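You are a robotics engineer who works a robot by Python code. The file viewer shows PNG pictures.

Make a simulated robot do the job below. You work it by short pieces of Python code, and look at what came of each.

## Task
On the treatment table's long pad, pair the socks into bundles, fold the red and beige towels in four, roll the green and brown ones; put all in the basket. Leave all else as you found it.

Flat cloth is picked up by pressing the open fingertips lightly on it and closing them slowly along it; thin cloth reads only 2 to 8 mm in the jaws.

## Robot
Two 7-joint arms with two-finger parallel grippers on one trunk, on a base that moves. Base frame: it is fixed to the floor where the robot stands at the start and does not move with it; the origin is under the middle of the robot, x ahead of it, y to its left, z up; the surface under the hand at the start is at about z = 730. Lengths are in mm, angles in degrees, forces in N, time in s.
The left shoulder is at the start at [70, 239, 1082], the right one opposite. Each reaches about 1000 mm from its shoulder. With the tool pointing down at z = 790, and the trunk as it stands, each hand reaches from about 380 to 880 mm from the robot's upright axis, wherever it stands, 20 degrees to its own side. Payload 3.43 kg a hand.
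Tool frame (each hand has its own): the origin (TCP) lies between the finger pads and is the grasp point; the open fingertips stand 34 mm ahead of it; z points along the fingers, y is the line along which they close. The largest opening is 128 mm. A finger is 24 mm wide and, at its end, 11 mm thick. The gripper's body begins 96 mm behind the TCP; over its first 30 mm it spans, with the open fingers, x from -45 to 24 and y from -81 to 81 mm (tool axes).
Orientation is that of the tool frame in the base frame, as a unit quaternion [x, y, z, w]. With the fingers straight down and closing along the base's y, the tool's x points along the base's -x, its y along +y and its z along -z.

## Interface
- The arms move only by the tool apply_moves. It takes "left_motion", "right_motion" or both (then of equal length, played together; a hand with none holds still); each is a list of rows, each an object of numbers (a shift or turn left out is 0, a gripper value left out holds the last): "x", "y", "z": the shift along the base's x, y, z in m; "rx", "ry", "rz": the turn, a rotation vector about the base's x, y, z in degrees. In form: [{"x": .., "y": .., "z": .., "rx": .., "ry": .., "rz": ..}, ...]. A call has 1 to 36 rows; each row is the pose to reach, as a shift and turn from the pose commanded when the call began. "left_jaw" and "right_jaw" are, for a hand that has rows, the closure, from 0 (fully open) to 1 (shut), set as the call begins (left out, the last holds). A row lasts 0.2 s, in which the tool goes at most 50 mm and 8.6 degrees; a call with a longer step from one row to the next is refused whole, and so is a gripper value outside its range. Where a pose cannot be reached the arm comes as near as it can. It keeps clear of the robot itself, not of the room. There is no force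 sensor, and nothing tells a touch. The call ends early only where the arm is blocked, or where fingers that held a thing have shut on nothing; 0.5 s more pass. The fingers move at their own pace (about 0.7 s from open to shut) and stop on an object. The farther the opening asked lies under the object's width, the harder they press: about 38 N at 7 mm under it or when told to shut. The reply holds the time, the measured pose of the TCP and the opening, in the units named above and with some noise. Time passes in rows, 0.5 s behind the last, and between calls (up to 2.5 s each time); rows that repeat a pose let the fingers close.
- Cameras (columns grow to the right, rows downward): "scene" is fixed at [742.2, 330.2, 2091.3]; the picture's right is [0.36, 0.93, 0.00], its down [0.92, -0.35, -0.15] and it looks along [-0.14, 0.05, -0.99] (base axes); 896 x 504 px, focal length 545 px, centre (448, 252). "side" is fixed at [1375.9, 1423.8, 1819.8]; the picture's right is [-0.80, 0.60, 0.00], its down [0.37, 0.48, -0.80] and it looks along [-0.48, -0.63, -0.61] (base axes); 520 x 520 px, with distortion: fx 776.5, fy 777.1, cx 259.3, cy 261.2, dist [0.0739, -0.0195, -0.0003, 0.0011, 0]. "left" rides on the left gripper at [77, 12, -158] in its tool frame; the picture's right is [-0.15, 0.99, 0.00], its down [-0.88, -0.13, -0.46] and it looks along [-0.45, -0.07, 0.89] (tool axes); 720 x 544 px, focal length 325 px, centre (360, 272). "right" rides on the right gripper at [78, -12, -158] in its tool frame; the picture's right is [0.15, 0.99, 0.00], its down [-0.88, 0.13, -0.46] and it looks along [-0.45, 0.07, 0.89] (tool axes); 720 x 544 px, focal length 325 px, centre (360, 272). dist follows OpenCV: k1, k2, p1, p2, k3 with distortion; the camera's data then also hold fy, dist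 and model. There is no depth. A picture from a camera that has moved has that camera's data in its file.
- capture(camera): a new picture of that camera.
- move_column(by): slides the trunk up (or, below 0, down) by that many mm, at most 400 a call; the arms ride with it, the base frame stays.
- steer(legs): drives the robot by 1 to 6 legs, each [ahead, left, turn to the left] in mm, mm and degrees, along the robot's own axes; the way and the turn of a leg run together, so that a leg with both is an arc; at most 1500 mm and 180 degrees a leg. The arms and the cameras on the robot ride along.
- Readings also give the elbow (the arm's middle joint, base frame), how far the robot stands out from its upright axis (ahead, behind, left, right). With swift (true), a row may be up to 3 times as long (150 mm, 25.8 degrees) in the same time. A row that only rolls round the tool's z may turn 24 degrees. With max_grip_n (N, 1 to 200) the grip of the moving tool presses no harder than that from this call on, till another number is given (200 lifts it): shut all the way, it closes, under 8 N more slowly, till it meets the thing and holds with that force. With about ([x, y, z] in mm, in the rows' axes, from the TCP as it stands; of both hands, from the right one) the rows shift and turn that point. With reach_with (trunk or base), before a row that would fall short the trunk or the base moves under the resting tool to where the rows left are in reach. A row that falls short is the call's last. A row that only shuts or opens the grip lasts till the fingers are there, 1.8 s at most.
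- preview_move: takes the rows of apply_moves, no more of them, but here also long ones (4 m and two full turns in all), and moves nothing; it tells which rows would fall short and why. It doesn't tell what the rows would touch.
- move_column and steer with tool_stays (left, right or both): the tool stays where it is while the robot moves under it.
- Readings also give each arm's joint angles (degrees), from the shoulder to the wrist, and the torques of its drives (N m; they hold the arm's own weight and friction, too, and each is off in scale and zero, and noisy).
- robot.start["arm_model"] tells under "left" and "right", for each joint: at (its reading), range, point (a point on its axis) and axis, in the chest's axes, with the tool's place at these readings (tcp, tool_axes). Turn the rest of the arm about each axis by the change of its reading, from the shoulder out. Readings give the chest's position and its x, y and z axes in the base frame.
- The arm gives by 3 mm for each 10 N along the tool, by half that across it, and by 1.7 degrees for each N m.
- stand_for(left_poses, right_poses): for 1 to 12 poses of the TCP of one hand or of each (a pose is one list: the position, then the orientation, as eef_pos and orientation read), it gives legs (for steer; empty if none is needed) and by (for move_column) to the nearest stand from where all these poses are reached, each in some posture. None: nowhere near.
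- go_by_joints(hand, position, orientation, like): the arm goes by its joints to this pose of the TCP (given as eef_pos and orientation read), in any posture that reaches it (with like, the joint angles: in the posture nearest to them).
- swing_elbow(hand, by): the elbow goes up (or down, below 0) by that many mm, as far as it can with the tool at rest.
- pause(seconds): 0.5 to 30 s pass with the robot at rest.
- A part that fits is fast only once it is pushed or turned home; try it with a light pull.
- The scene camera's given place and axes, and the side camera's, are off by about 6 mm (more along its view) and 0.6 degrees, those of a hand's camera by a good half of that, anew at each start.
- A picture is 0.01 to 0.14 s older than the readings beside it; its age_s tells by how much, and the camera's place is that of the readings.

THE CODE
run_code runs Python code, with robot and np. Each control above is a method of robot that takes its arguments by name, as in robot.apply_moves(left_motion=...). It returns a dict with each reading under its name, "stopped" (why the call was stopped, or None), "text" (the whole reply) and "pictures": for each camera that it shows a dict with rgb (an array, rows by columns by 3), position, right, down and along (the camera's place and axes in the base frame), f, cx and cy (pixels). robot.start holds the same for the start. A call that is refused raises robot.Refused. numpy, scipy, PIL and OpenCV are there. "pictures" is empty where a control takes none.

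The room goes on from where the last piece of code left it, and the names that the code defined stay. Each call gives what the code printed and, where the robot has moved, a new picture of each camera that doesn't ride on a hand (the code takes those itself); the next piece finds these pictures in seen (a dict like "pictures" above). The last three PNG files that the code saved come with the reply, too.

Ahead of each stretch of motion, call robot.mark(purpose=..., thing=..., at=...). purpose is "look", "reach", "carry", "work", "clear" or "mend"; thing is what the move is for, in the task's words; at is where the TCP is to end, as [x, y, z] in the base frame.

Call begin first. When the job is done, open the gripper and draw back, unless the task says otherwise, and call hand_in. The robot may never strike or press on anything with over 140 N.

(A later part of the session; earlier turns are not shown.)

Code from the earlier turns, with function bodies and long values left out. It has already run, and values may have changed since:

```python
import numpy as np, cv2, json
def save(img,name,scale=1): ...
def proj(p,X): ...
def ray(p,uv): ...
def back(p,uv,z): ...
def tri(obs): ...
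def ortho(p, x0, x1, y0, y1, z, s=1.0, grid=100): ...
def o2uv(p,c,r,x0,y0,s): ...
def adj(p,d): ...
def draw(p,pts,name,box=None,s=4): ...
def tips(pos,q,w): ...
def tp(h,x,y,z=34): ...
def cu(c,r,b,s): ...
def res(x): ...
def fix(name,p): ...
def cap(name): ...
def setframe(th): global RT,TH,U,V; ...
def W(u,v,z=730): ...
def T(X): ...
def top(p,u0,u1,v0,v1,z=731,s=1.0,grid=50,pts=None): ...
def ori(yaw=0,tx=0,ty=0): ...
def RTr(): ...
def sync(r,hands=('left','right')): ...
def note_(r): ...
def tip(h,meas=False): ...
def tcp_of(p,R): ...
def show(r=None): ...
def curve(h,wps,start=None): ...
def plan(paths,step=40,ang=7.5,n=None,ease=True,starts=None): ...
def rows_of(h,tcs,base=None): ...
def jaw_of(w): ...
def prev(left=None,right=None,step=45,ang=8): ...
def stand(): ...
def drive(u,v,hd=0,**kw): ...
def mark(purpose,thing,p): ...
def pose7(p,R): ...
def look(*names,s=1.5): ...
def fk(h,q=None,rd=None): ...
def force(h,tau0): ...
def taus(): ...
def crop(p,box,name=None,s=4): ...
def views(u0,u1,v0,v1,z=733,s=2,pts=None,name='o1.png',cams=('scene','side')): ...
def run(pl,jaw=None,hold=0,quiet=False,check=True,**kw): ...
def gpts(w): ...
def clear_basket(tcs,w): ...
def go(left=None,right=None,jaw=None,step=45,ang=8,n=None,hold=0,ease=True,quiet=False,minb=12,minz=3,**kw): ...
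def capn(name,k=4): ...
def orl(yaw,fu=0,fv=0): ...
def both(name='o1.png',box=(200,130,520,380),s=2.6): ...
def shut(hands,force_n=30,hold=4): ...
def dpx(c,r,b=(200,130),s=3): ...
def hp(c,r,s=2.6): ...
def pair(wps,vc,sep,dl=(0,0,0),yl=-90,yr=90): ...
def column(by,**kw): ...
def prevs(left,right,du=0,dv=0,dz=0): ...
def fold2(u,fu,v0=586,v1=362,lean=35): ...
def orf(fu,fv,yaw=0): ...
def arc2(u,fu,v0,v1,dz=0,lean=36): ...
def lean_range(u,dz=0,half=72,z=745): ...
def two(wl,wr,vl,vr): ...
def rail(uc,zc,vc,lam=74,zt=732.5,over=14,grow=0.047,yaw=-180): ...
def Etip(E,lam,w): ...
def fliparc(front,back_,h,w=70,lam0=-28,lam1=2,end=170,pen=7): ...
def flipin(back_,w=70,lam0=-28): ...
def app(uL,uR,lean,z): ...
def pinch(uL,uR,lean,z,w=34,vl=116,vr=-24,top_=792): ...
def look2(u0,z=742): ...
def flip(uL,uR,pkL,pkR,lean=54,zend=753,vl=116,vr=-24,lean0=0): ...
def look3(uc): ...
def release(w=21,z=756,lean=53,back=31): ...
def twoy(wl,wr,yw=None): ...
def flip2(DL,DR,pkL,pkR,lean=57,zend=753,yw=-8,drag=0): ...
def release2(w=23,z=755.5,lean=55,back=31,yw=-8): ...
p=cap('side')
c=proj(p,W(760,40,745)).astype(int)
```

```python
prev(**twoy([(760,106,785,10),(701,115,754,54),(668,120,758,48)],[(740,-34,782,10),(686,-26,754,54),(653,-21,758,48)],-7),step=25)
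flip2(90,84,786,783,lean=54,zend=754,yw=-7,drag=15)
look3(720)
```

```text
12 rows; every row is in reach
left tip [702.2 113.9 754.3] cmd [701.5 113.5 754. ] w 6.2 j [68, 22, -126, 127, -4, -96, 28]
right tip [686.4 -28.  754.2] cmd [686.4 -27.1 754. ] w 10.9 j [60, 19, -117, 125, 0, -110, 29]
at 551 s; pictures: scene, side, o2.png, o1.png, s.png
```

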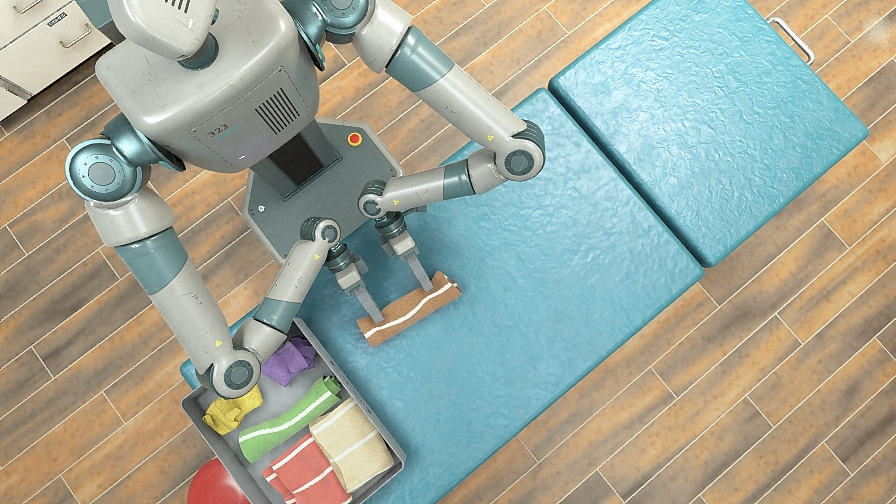

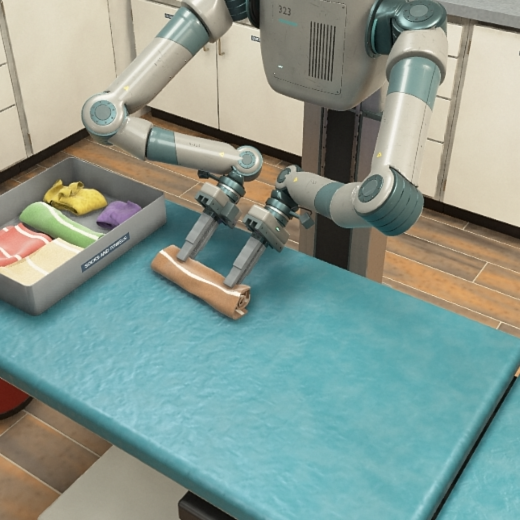

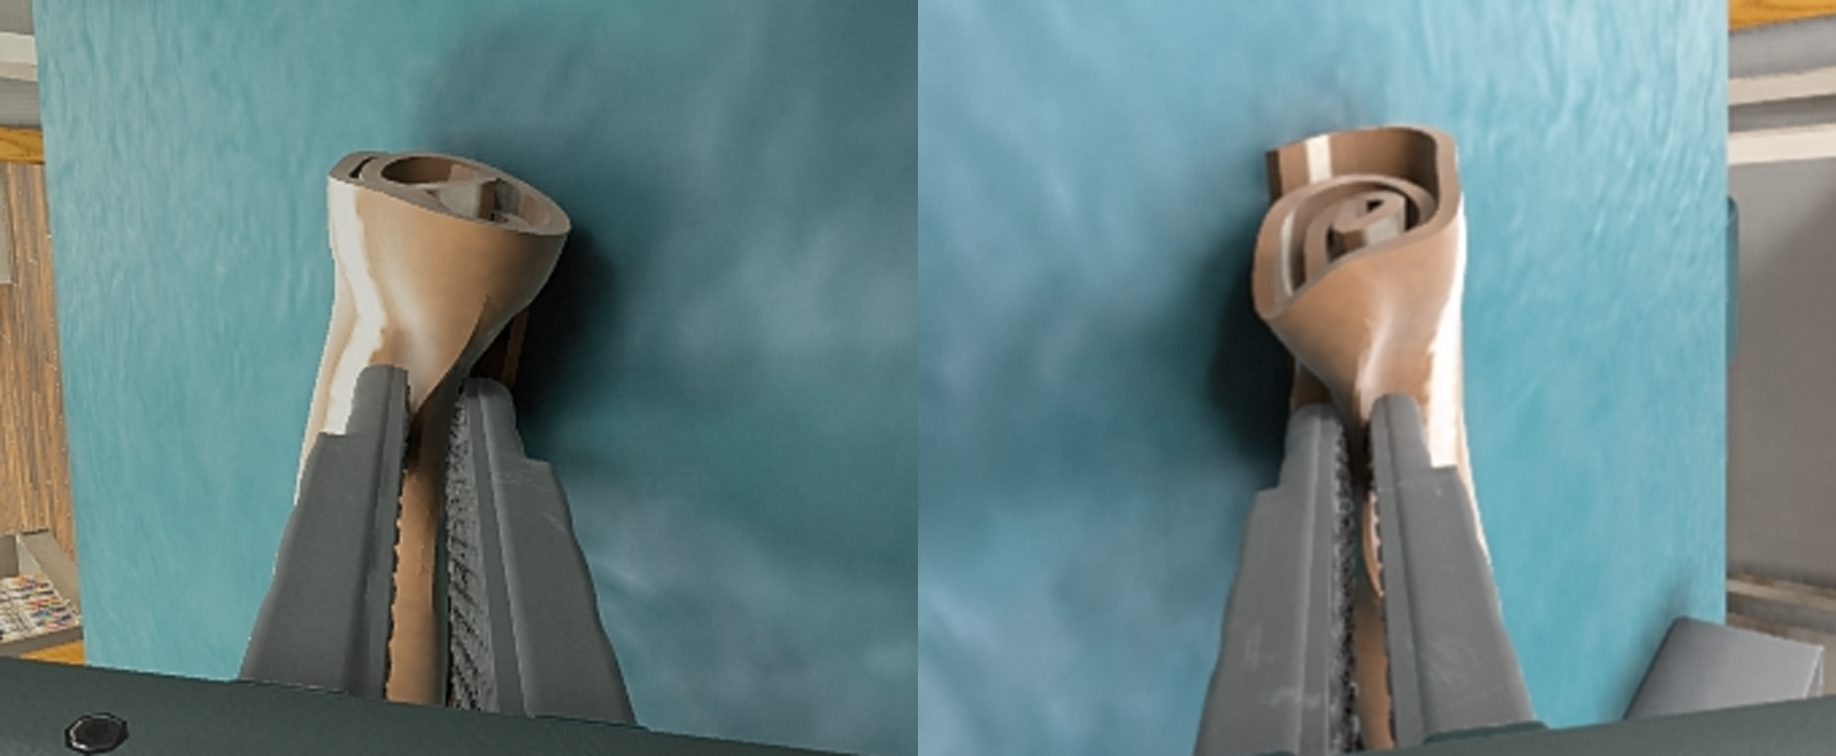

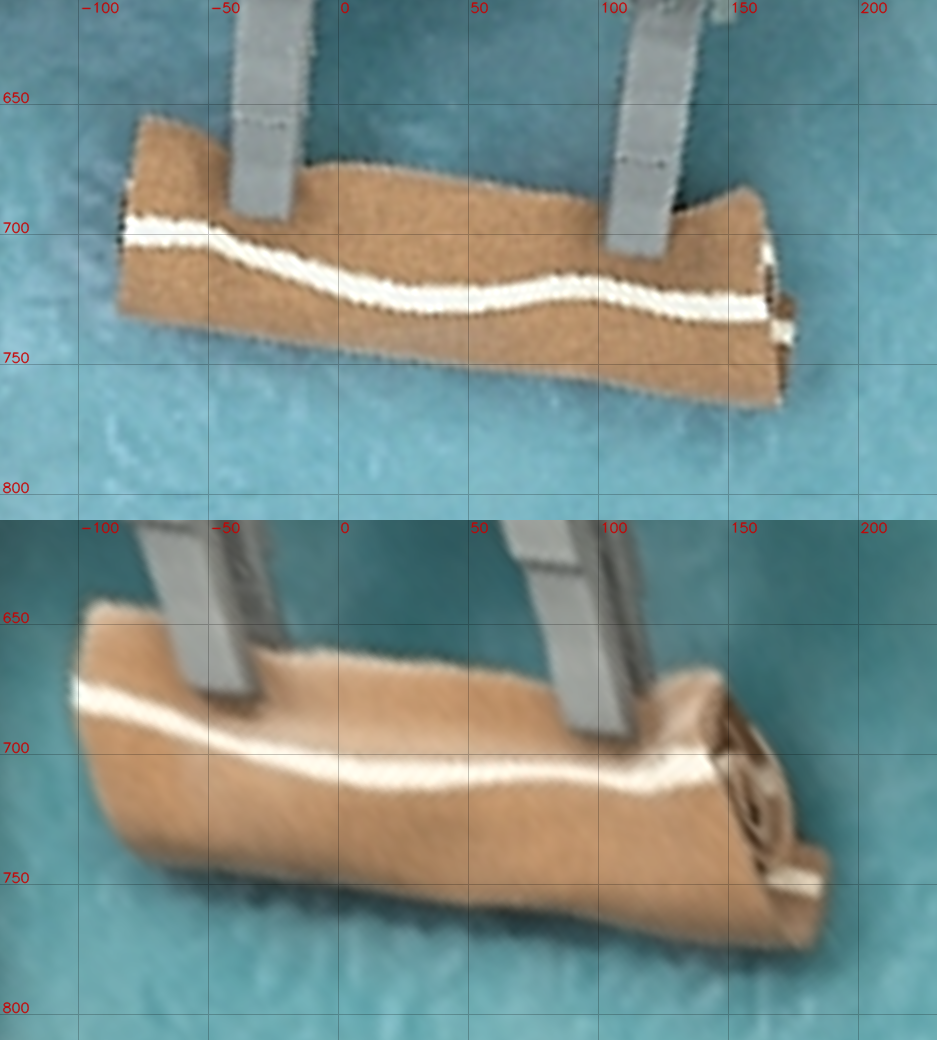

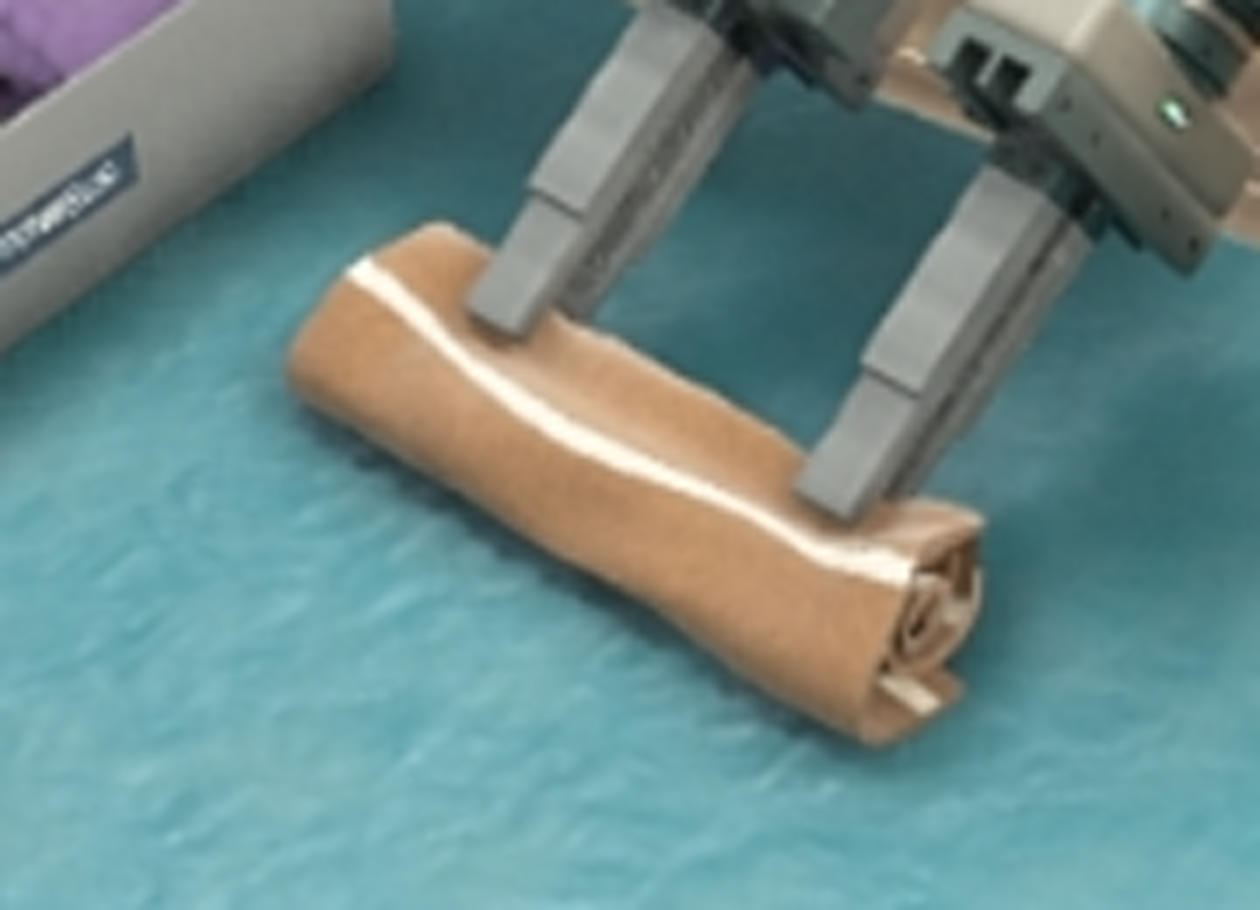

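```python
go(**twoy([(712,112.5,756,53),(724,111,753,53)],[(695,-28,756,53),(704,-29.5,754,53)],-7),step=10)
look3(725)
```

```text
left tip [724.  111.8 753.8] cmd [724. 111. 753.] w 6.2 j [70, 23, -124, 125, -1, -92, 27]
right tip [703.1 -30.  753.9] cmd [704.  -29.5 754. ] w 10.9 j [62, 20, -116, 124, 2, -107, 29]
at 552 s; pictures: scene, side, o2.png, o1.png, s.png
```

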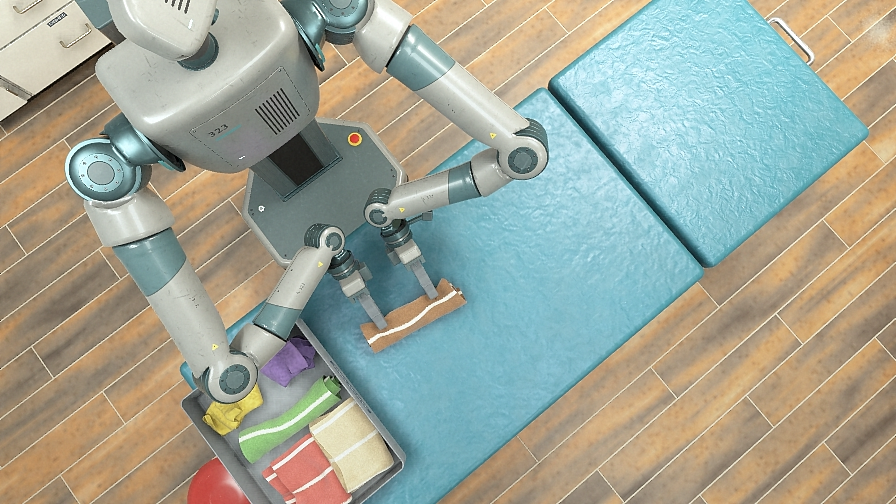

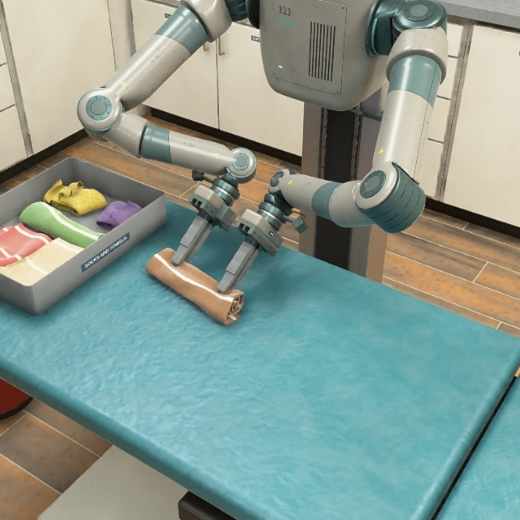

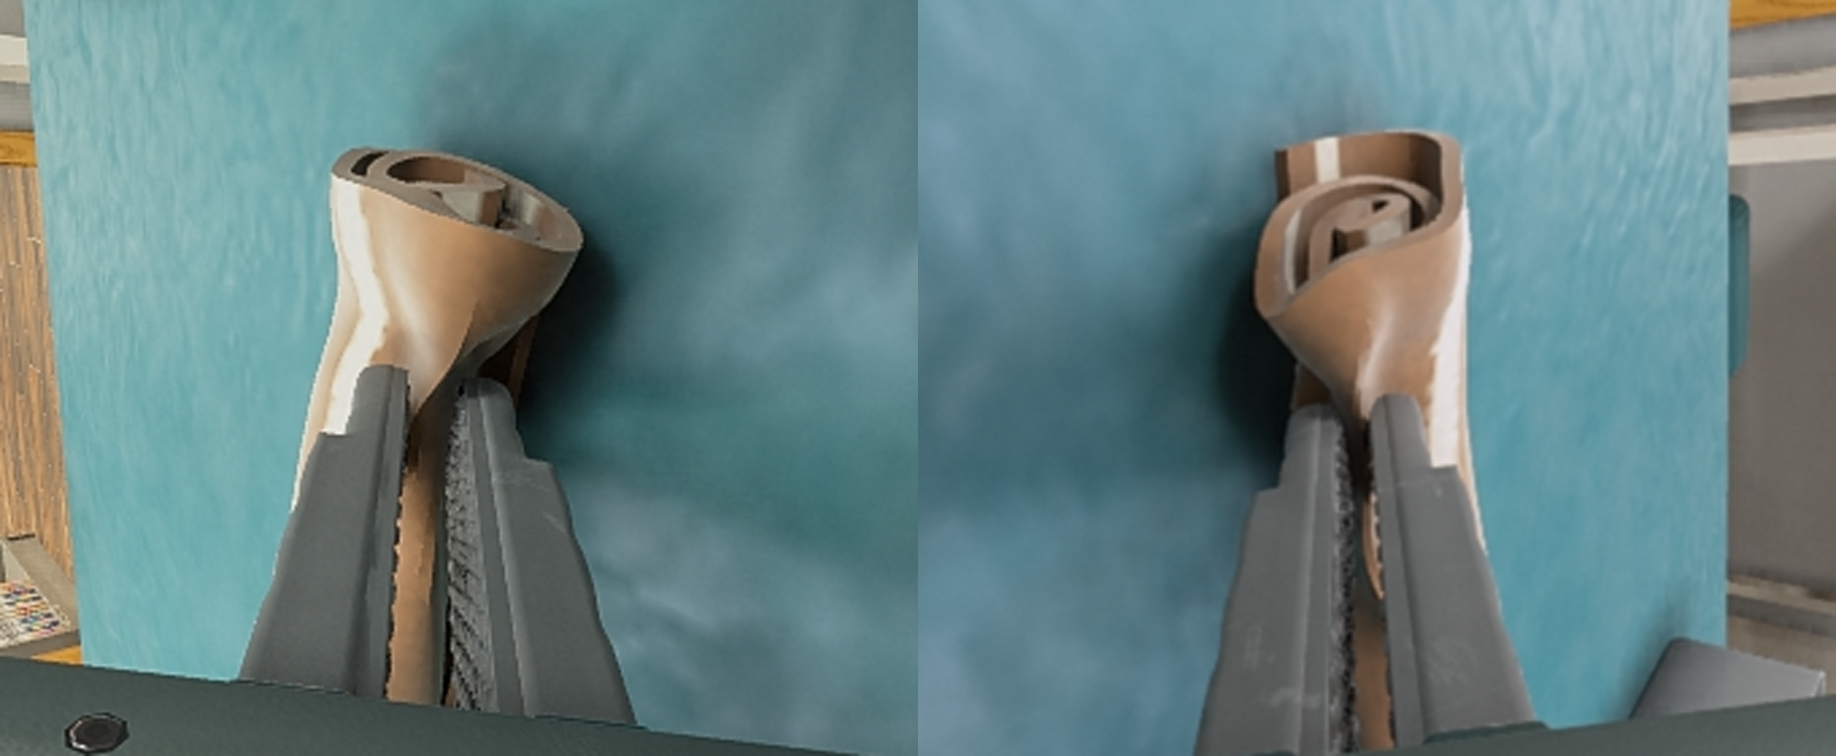

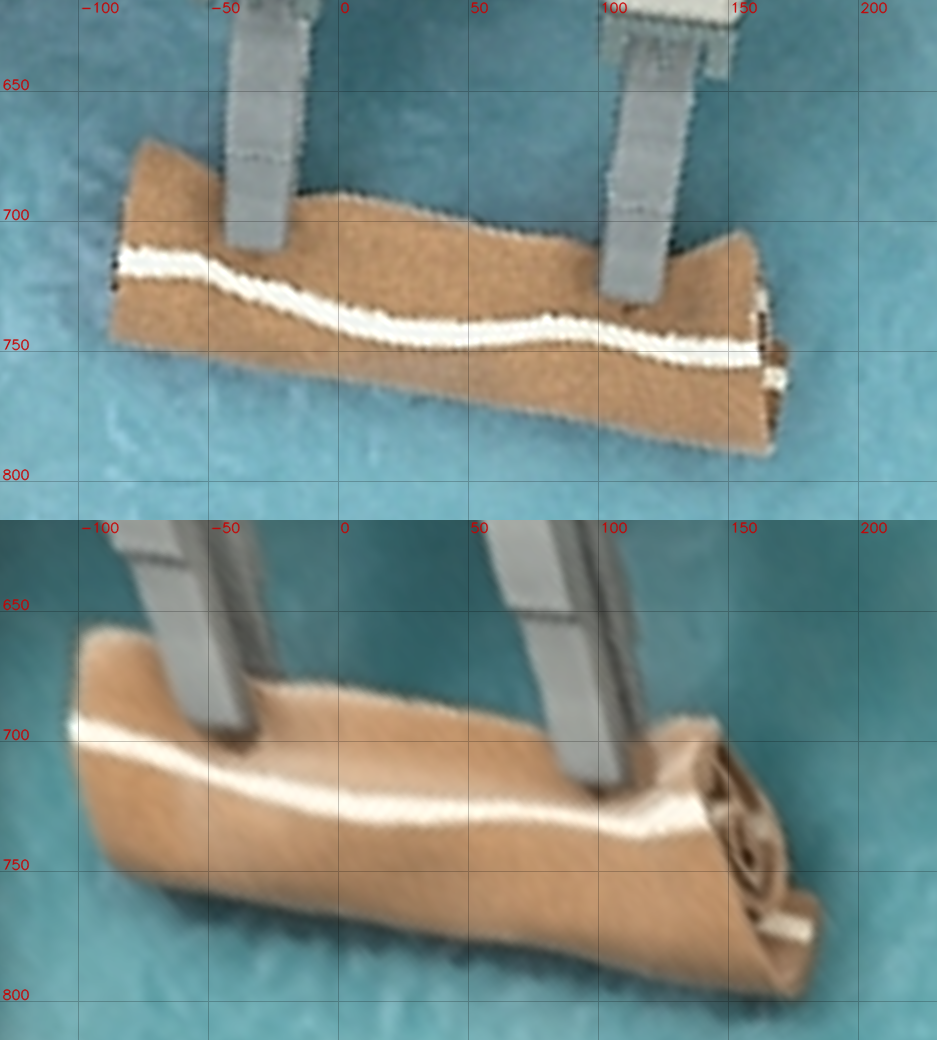

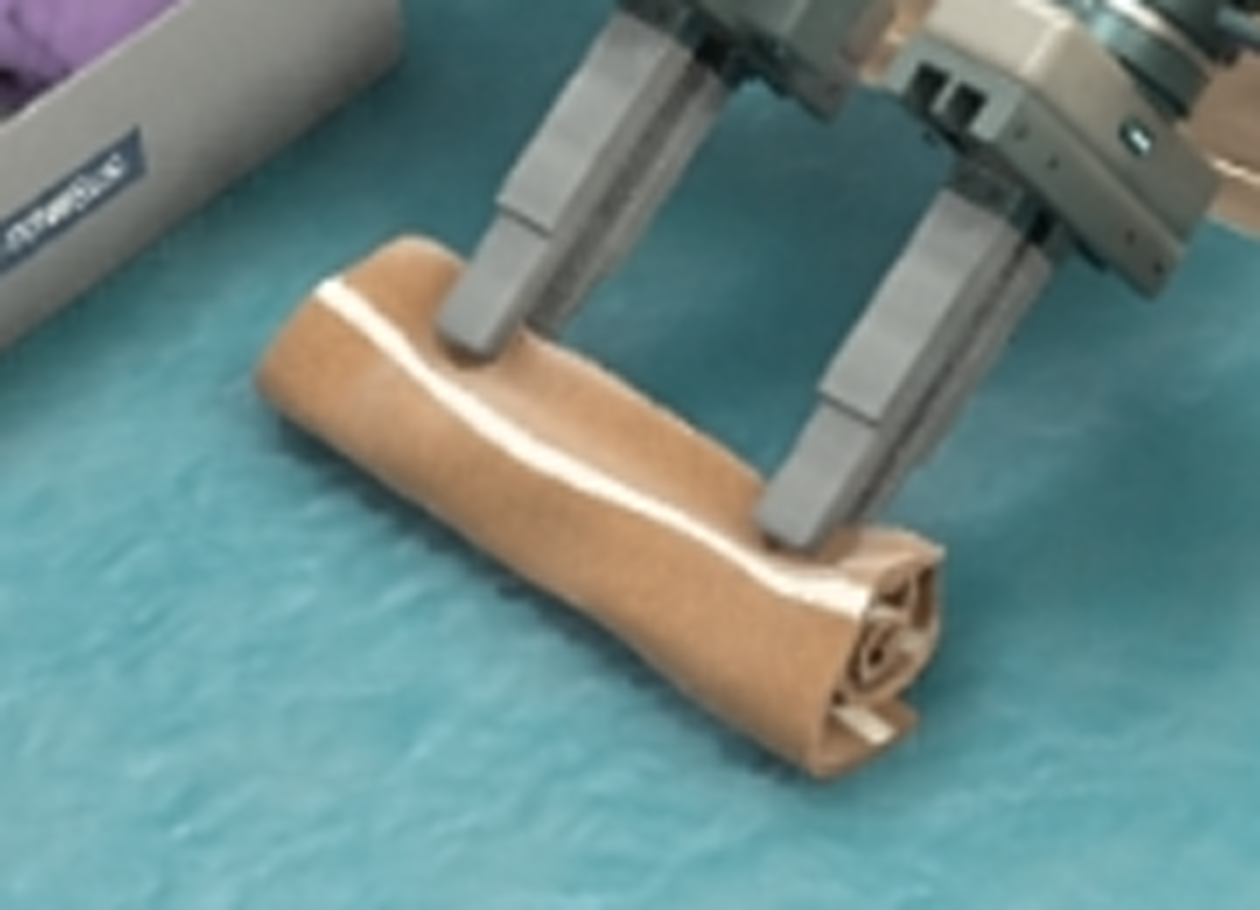

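```python
release2(w=30,z=756,lean=49,back=38,yw=-7)
look3(730)
```

```text
left tip [686.9 116.1 757.8] cmd [686.  115.7 758. ] w 30.4 j [72, 24, -122, 130, 9, -92, 26]
right tip [665.8 -25.6 757.5] cmd [666.  -24.8 758. ] w 30.0 j [61, 20, -111, 129, 11, -108, 28]
at 555 s; pictures: scene, side, o2.png, o1.png, s.png
```

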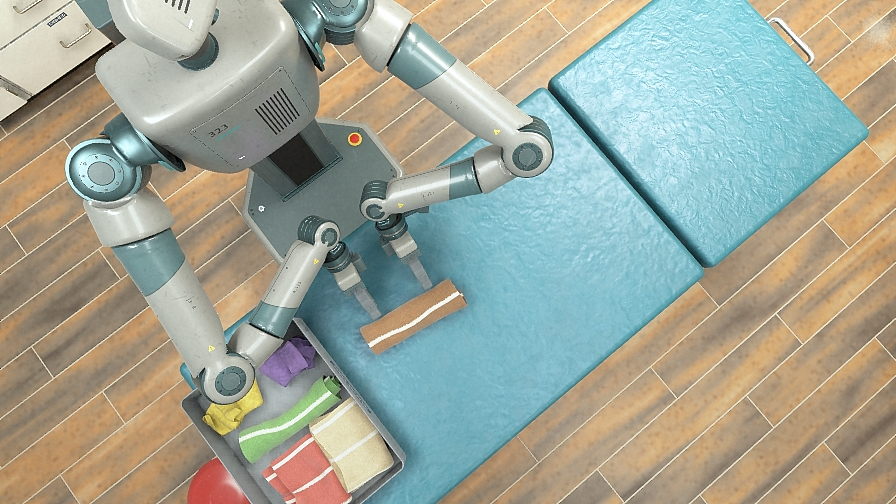

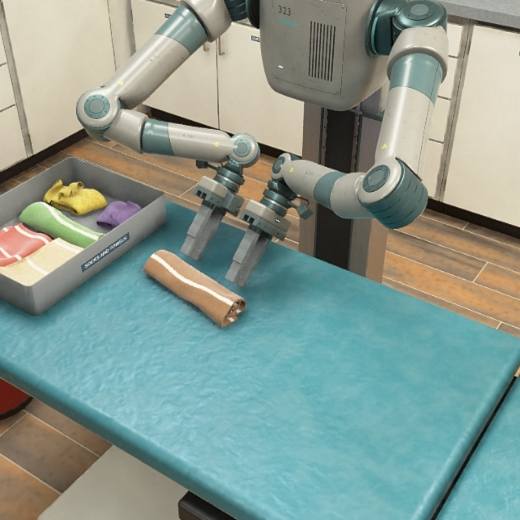

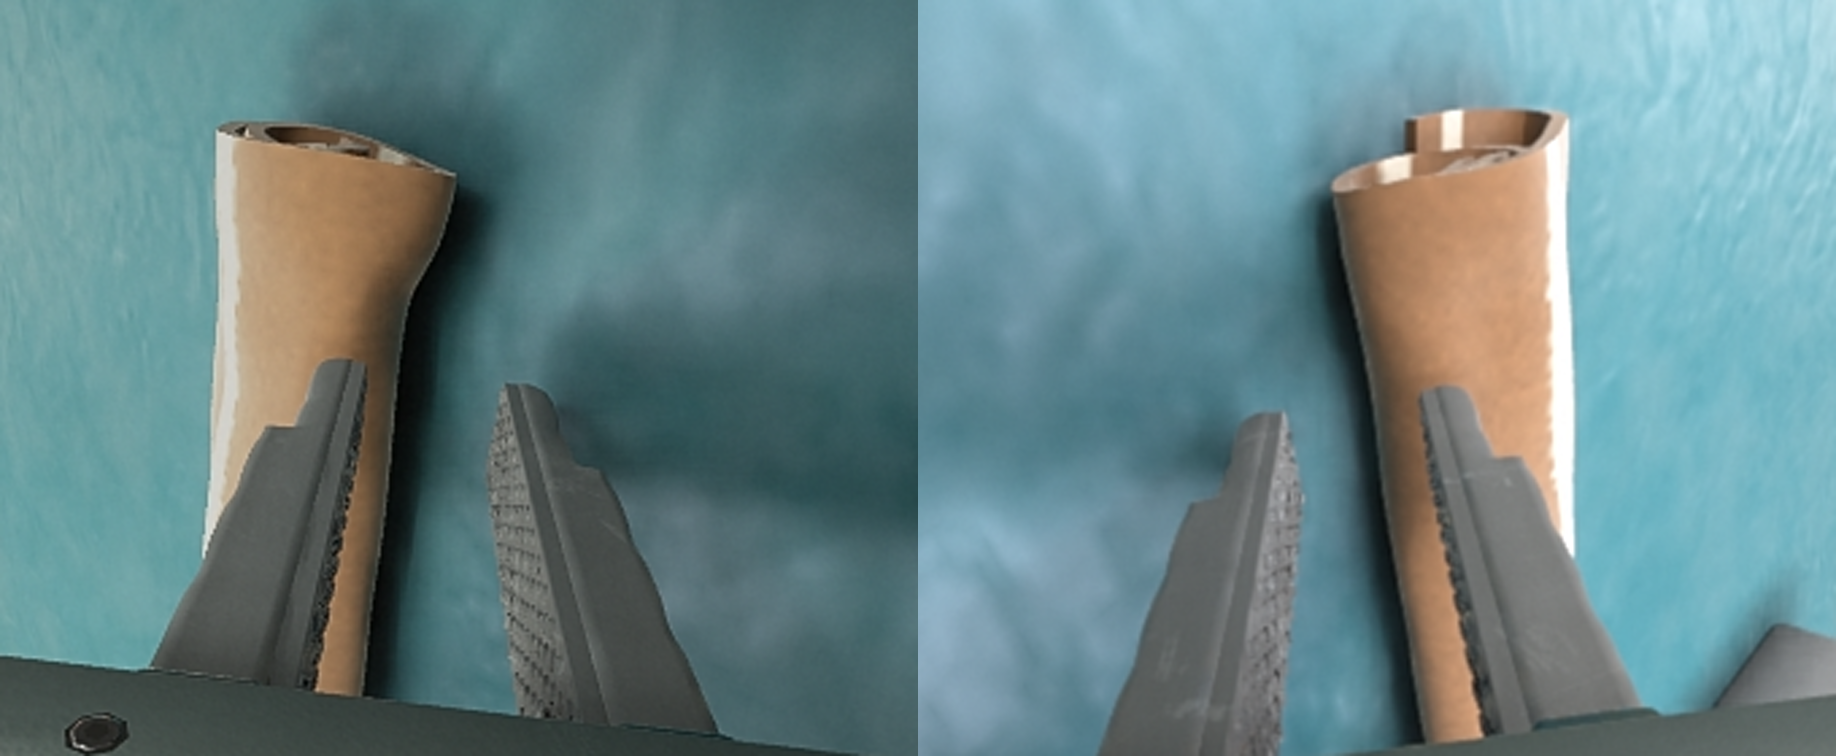

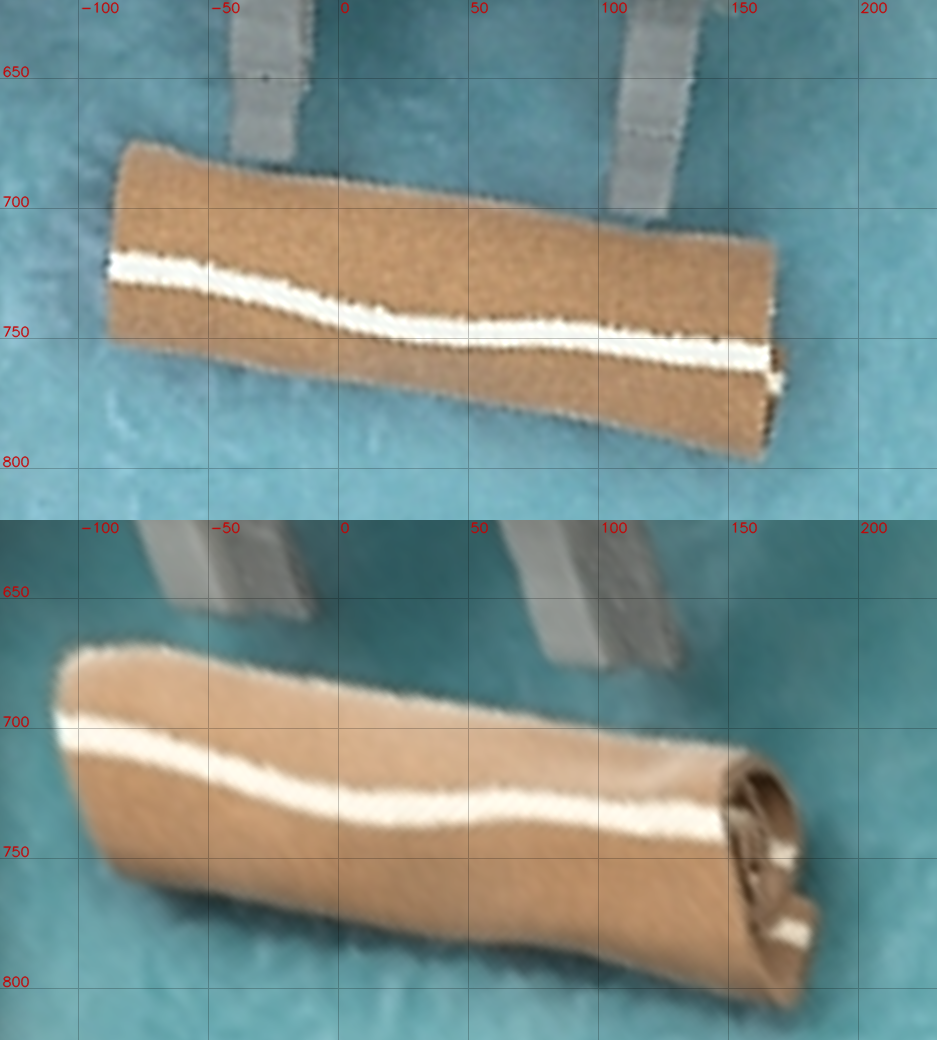

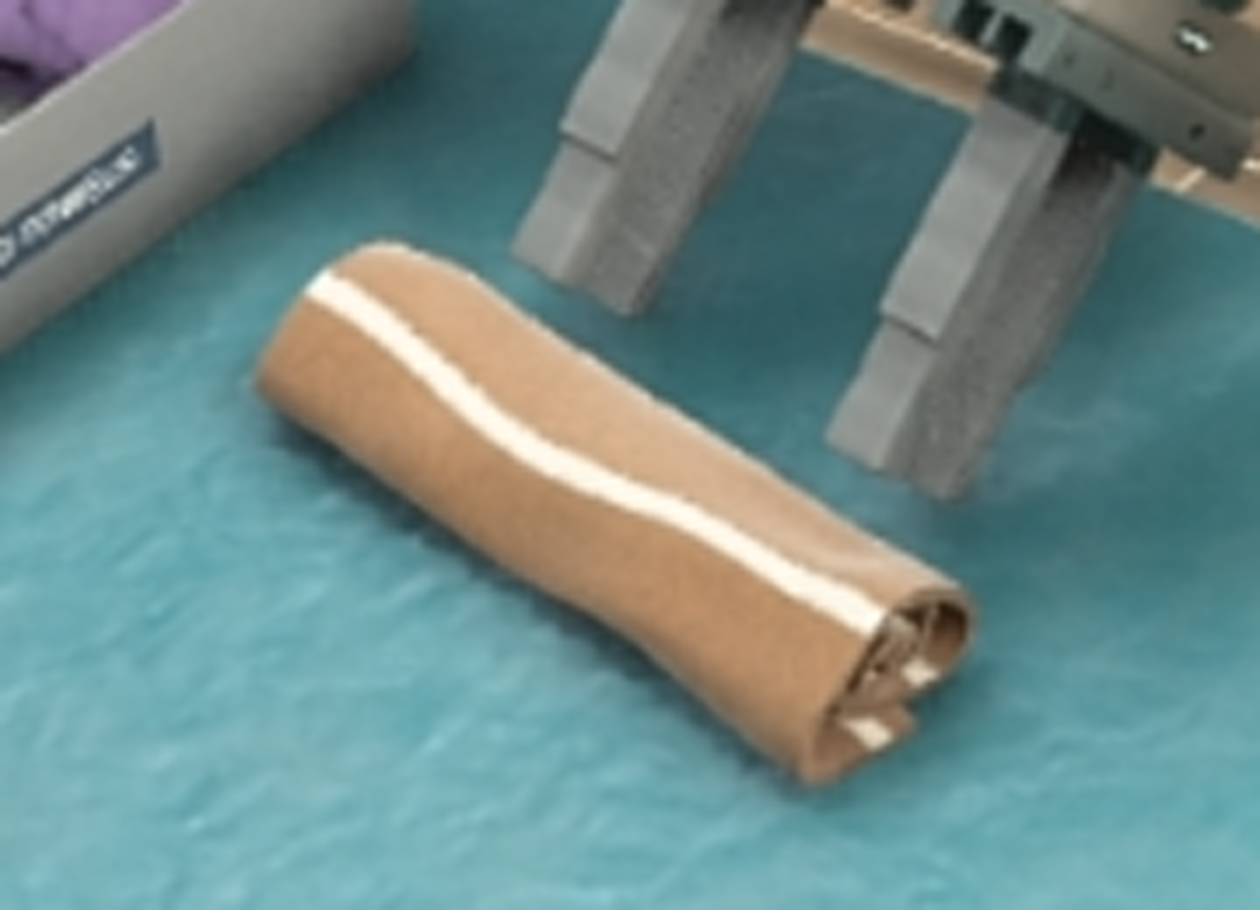

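```python
mark('mend','brown towel roll',(714,42,760))
go(**twoy([(696,114,761,45),(726,111,760,46)],[(674,-26,761,45),(703,-30,760,46)],-8),jaw={'left':44,'right':44},step=16,quiet=True)
a=np.hstack([crop(cap(h),(200,90,540,340),s=2.6) for h in('right','left')])
shut(['left','right'],force_n=20)
b=np.hstack([crop(cap(h),(200,90,540,340),s=2.6) for h in('right','left')])
save(np.vstack([a,b]),'o2.png')
p=cap('side'); c=proj(p,W(735,40,745)).astype(int); save(crop(p,(c[0]-90,c[1]-70,c[0]+90,c[1]+60),s=7),'s.png')
views(640,840,-130,230,z=746,s=2.6,name='o1.png')
```

```text
left tip [726.7 111.9 759.9] cmd [726. 111. 760.] w 6.6 j [73, 24, -121, 126, 9, -87, 24]
right tip [703.1 -31.1 759.4] cmd [703. -30. 760.] w 9.8 j [63, 21, -111, 125, 11, -104, 27]
at 558 s; pictures: scene, side, o2.png, s.png, o1.png
```

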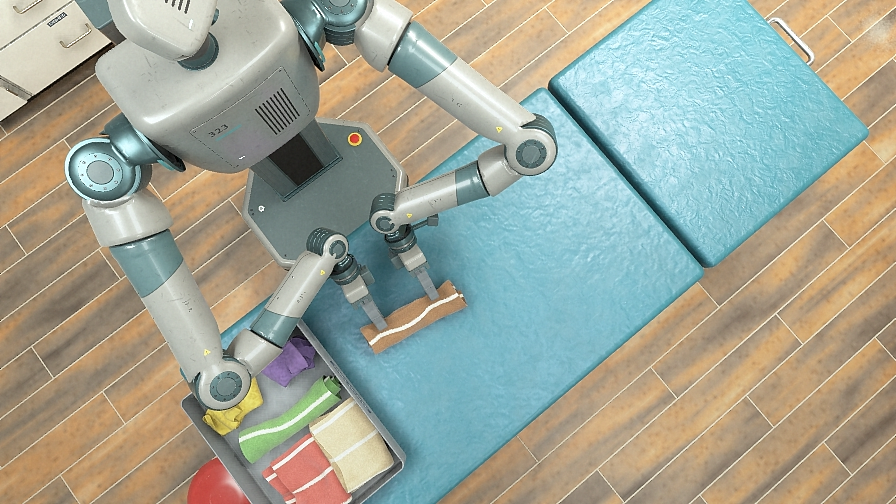

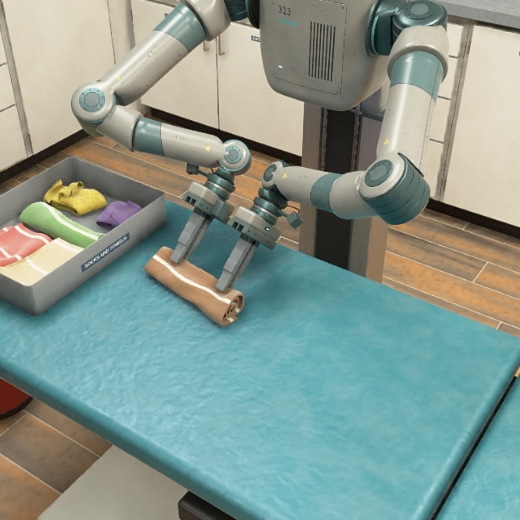

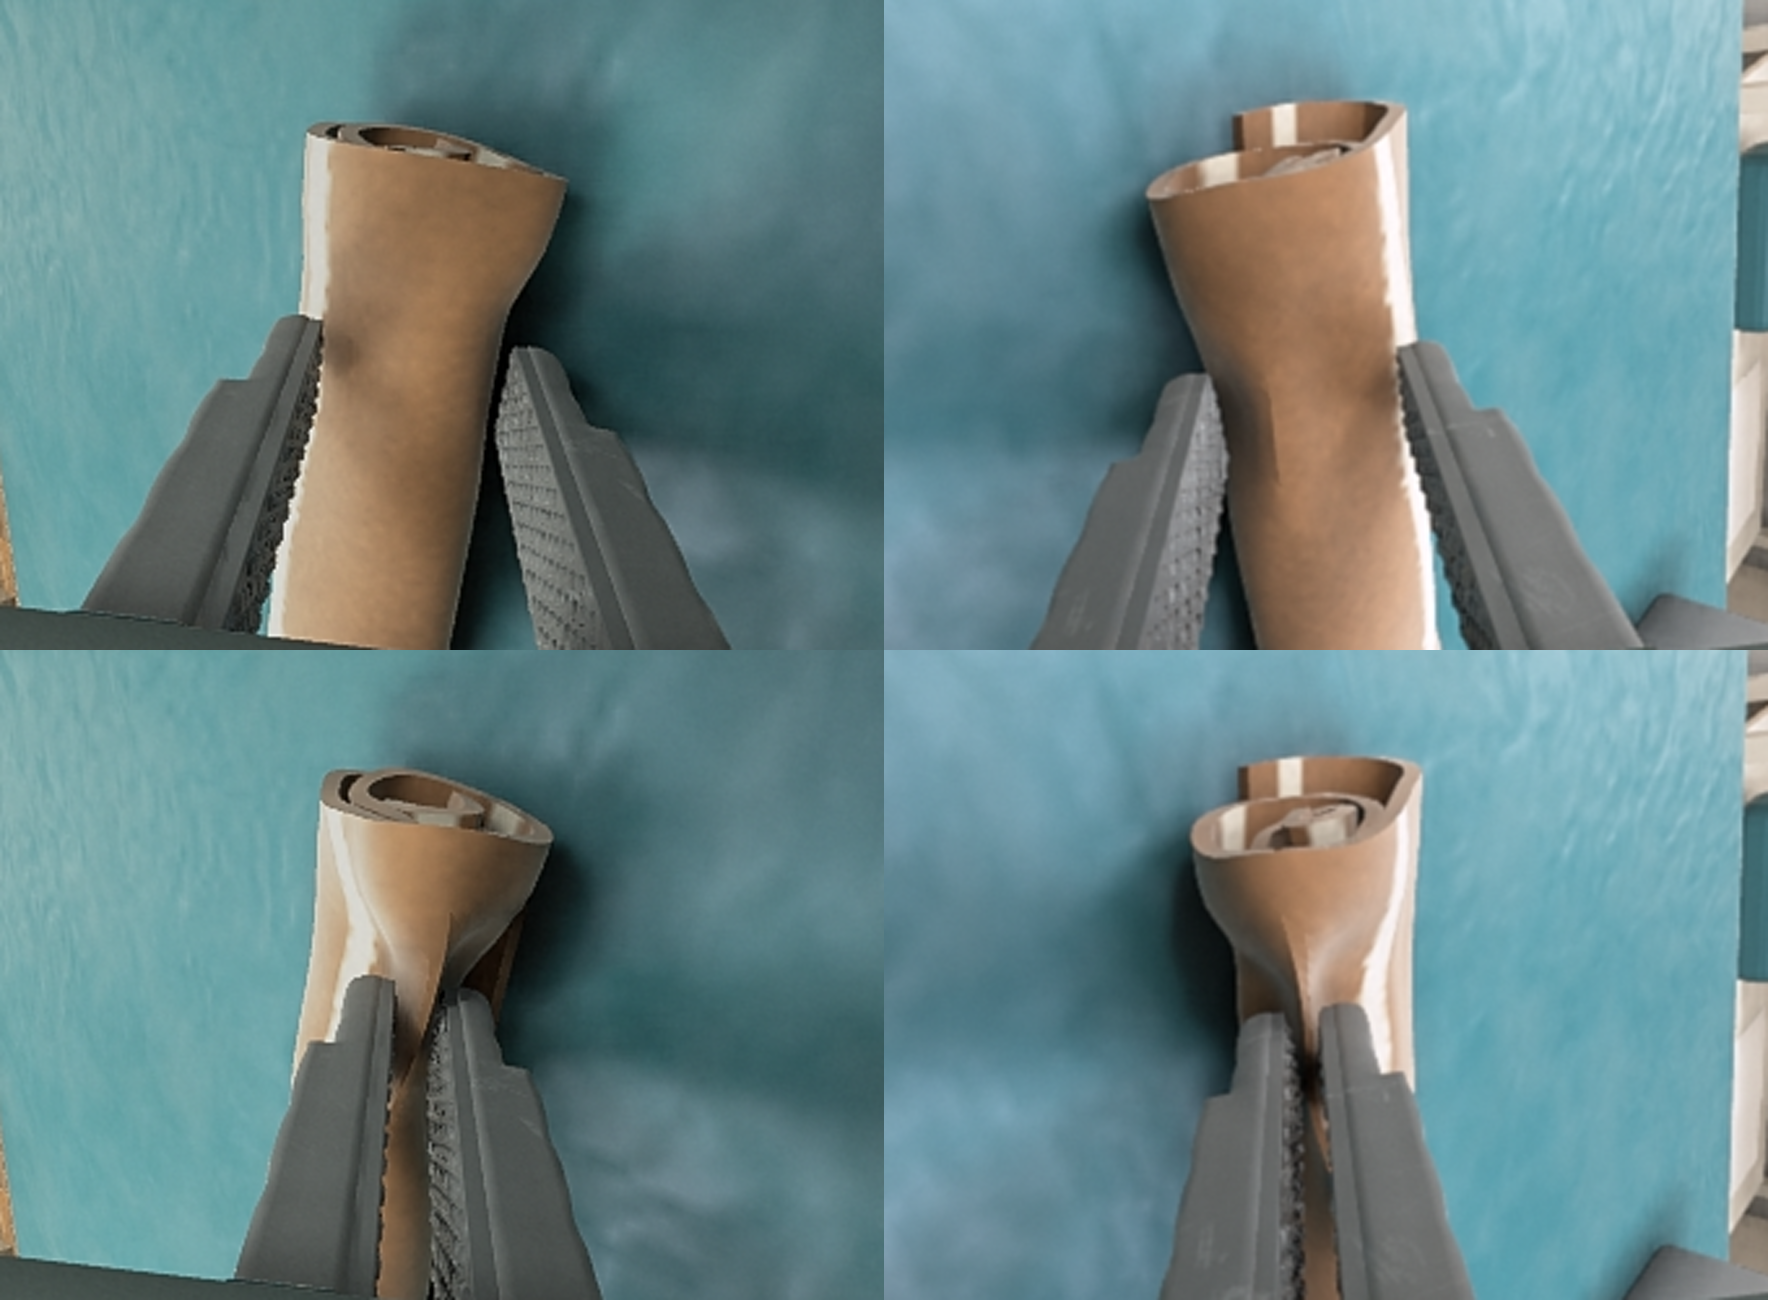

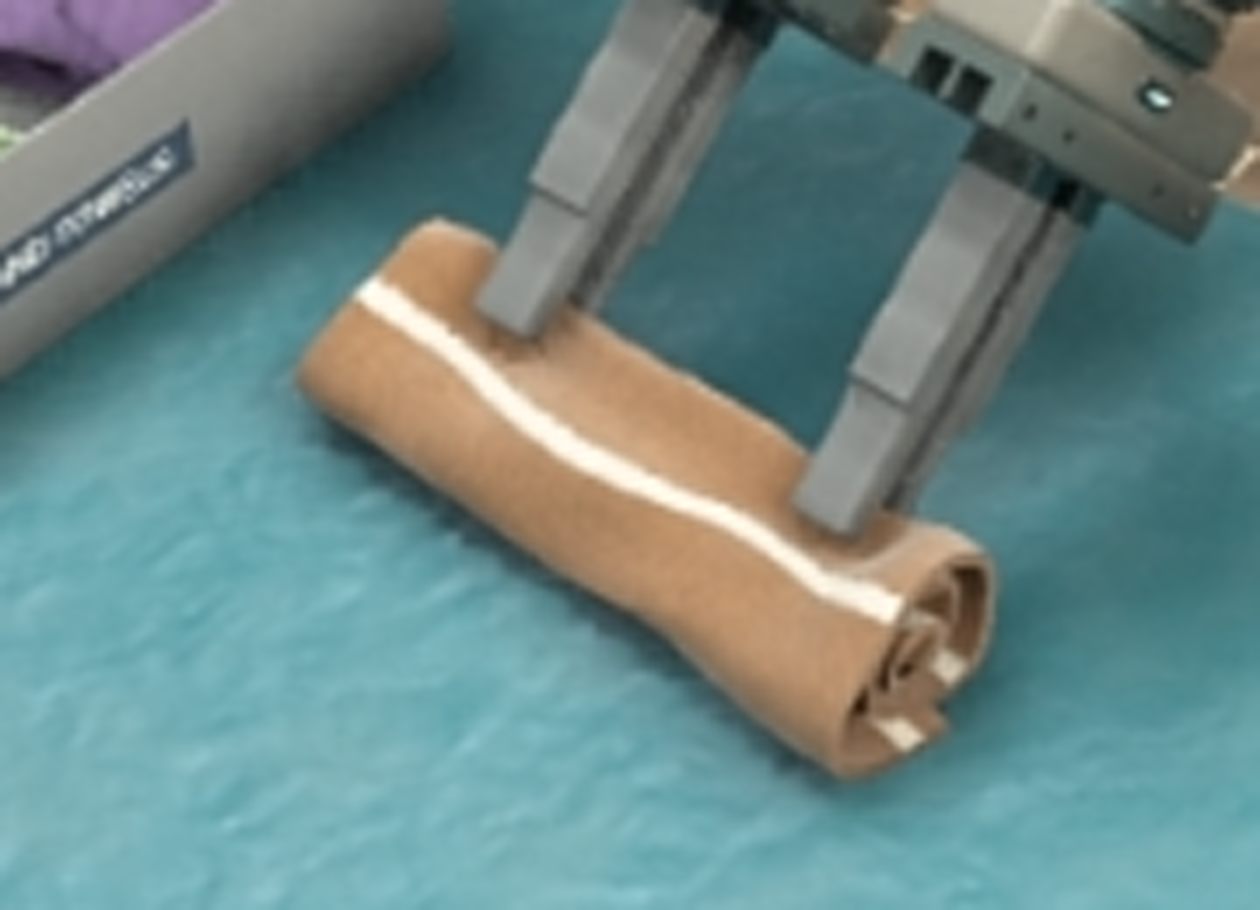

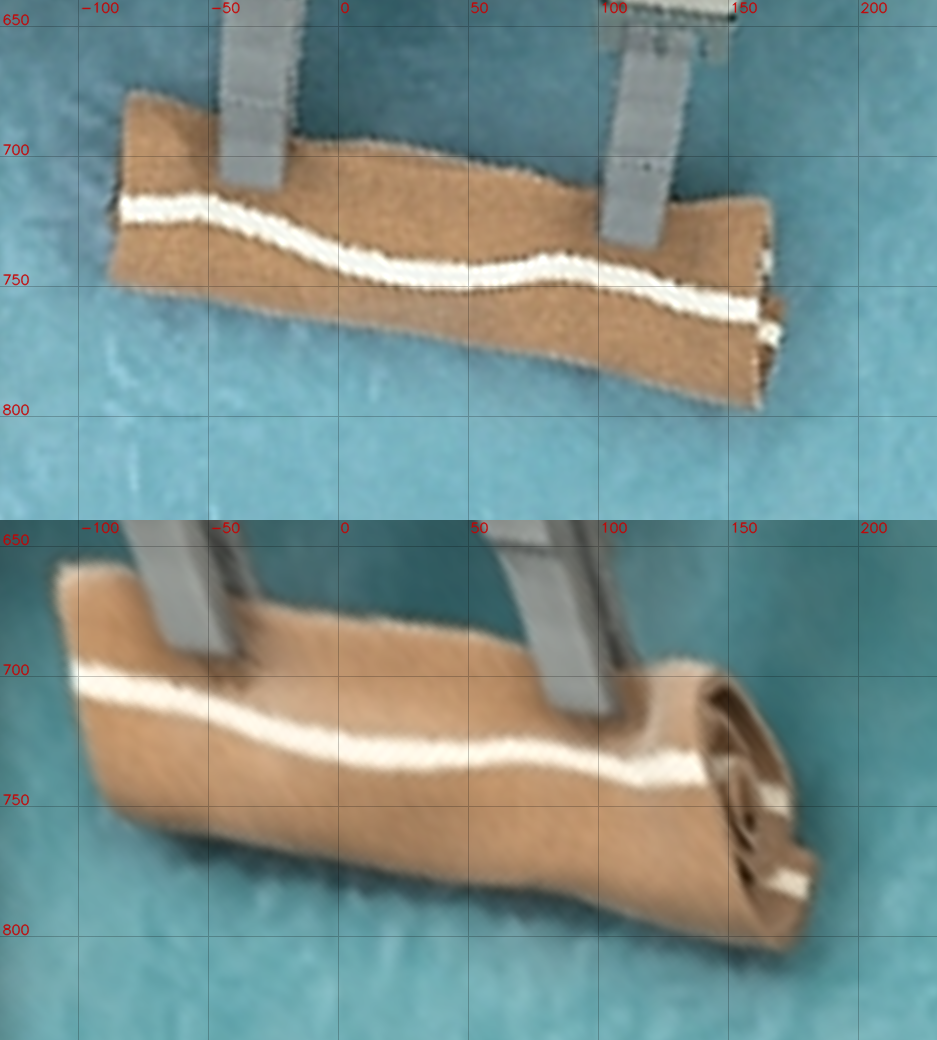

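```python
show()
look3(760)
```

```text
left tip [726.7 111.9 759.9] cmd [726. 111. 760.] w 6.6 j [73, 24, -121, 126, 9, -87, 24]
right tip [703.1 -31.1 759.4] cmd [703. -30. 760.] w 9.8 j [63, 21, -111, 125, 11, -104, 27]
at 558 s; pictures: o2.png, o1.png, s.png
```

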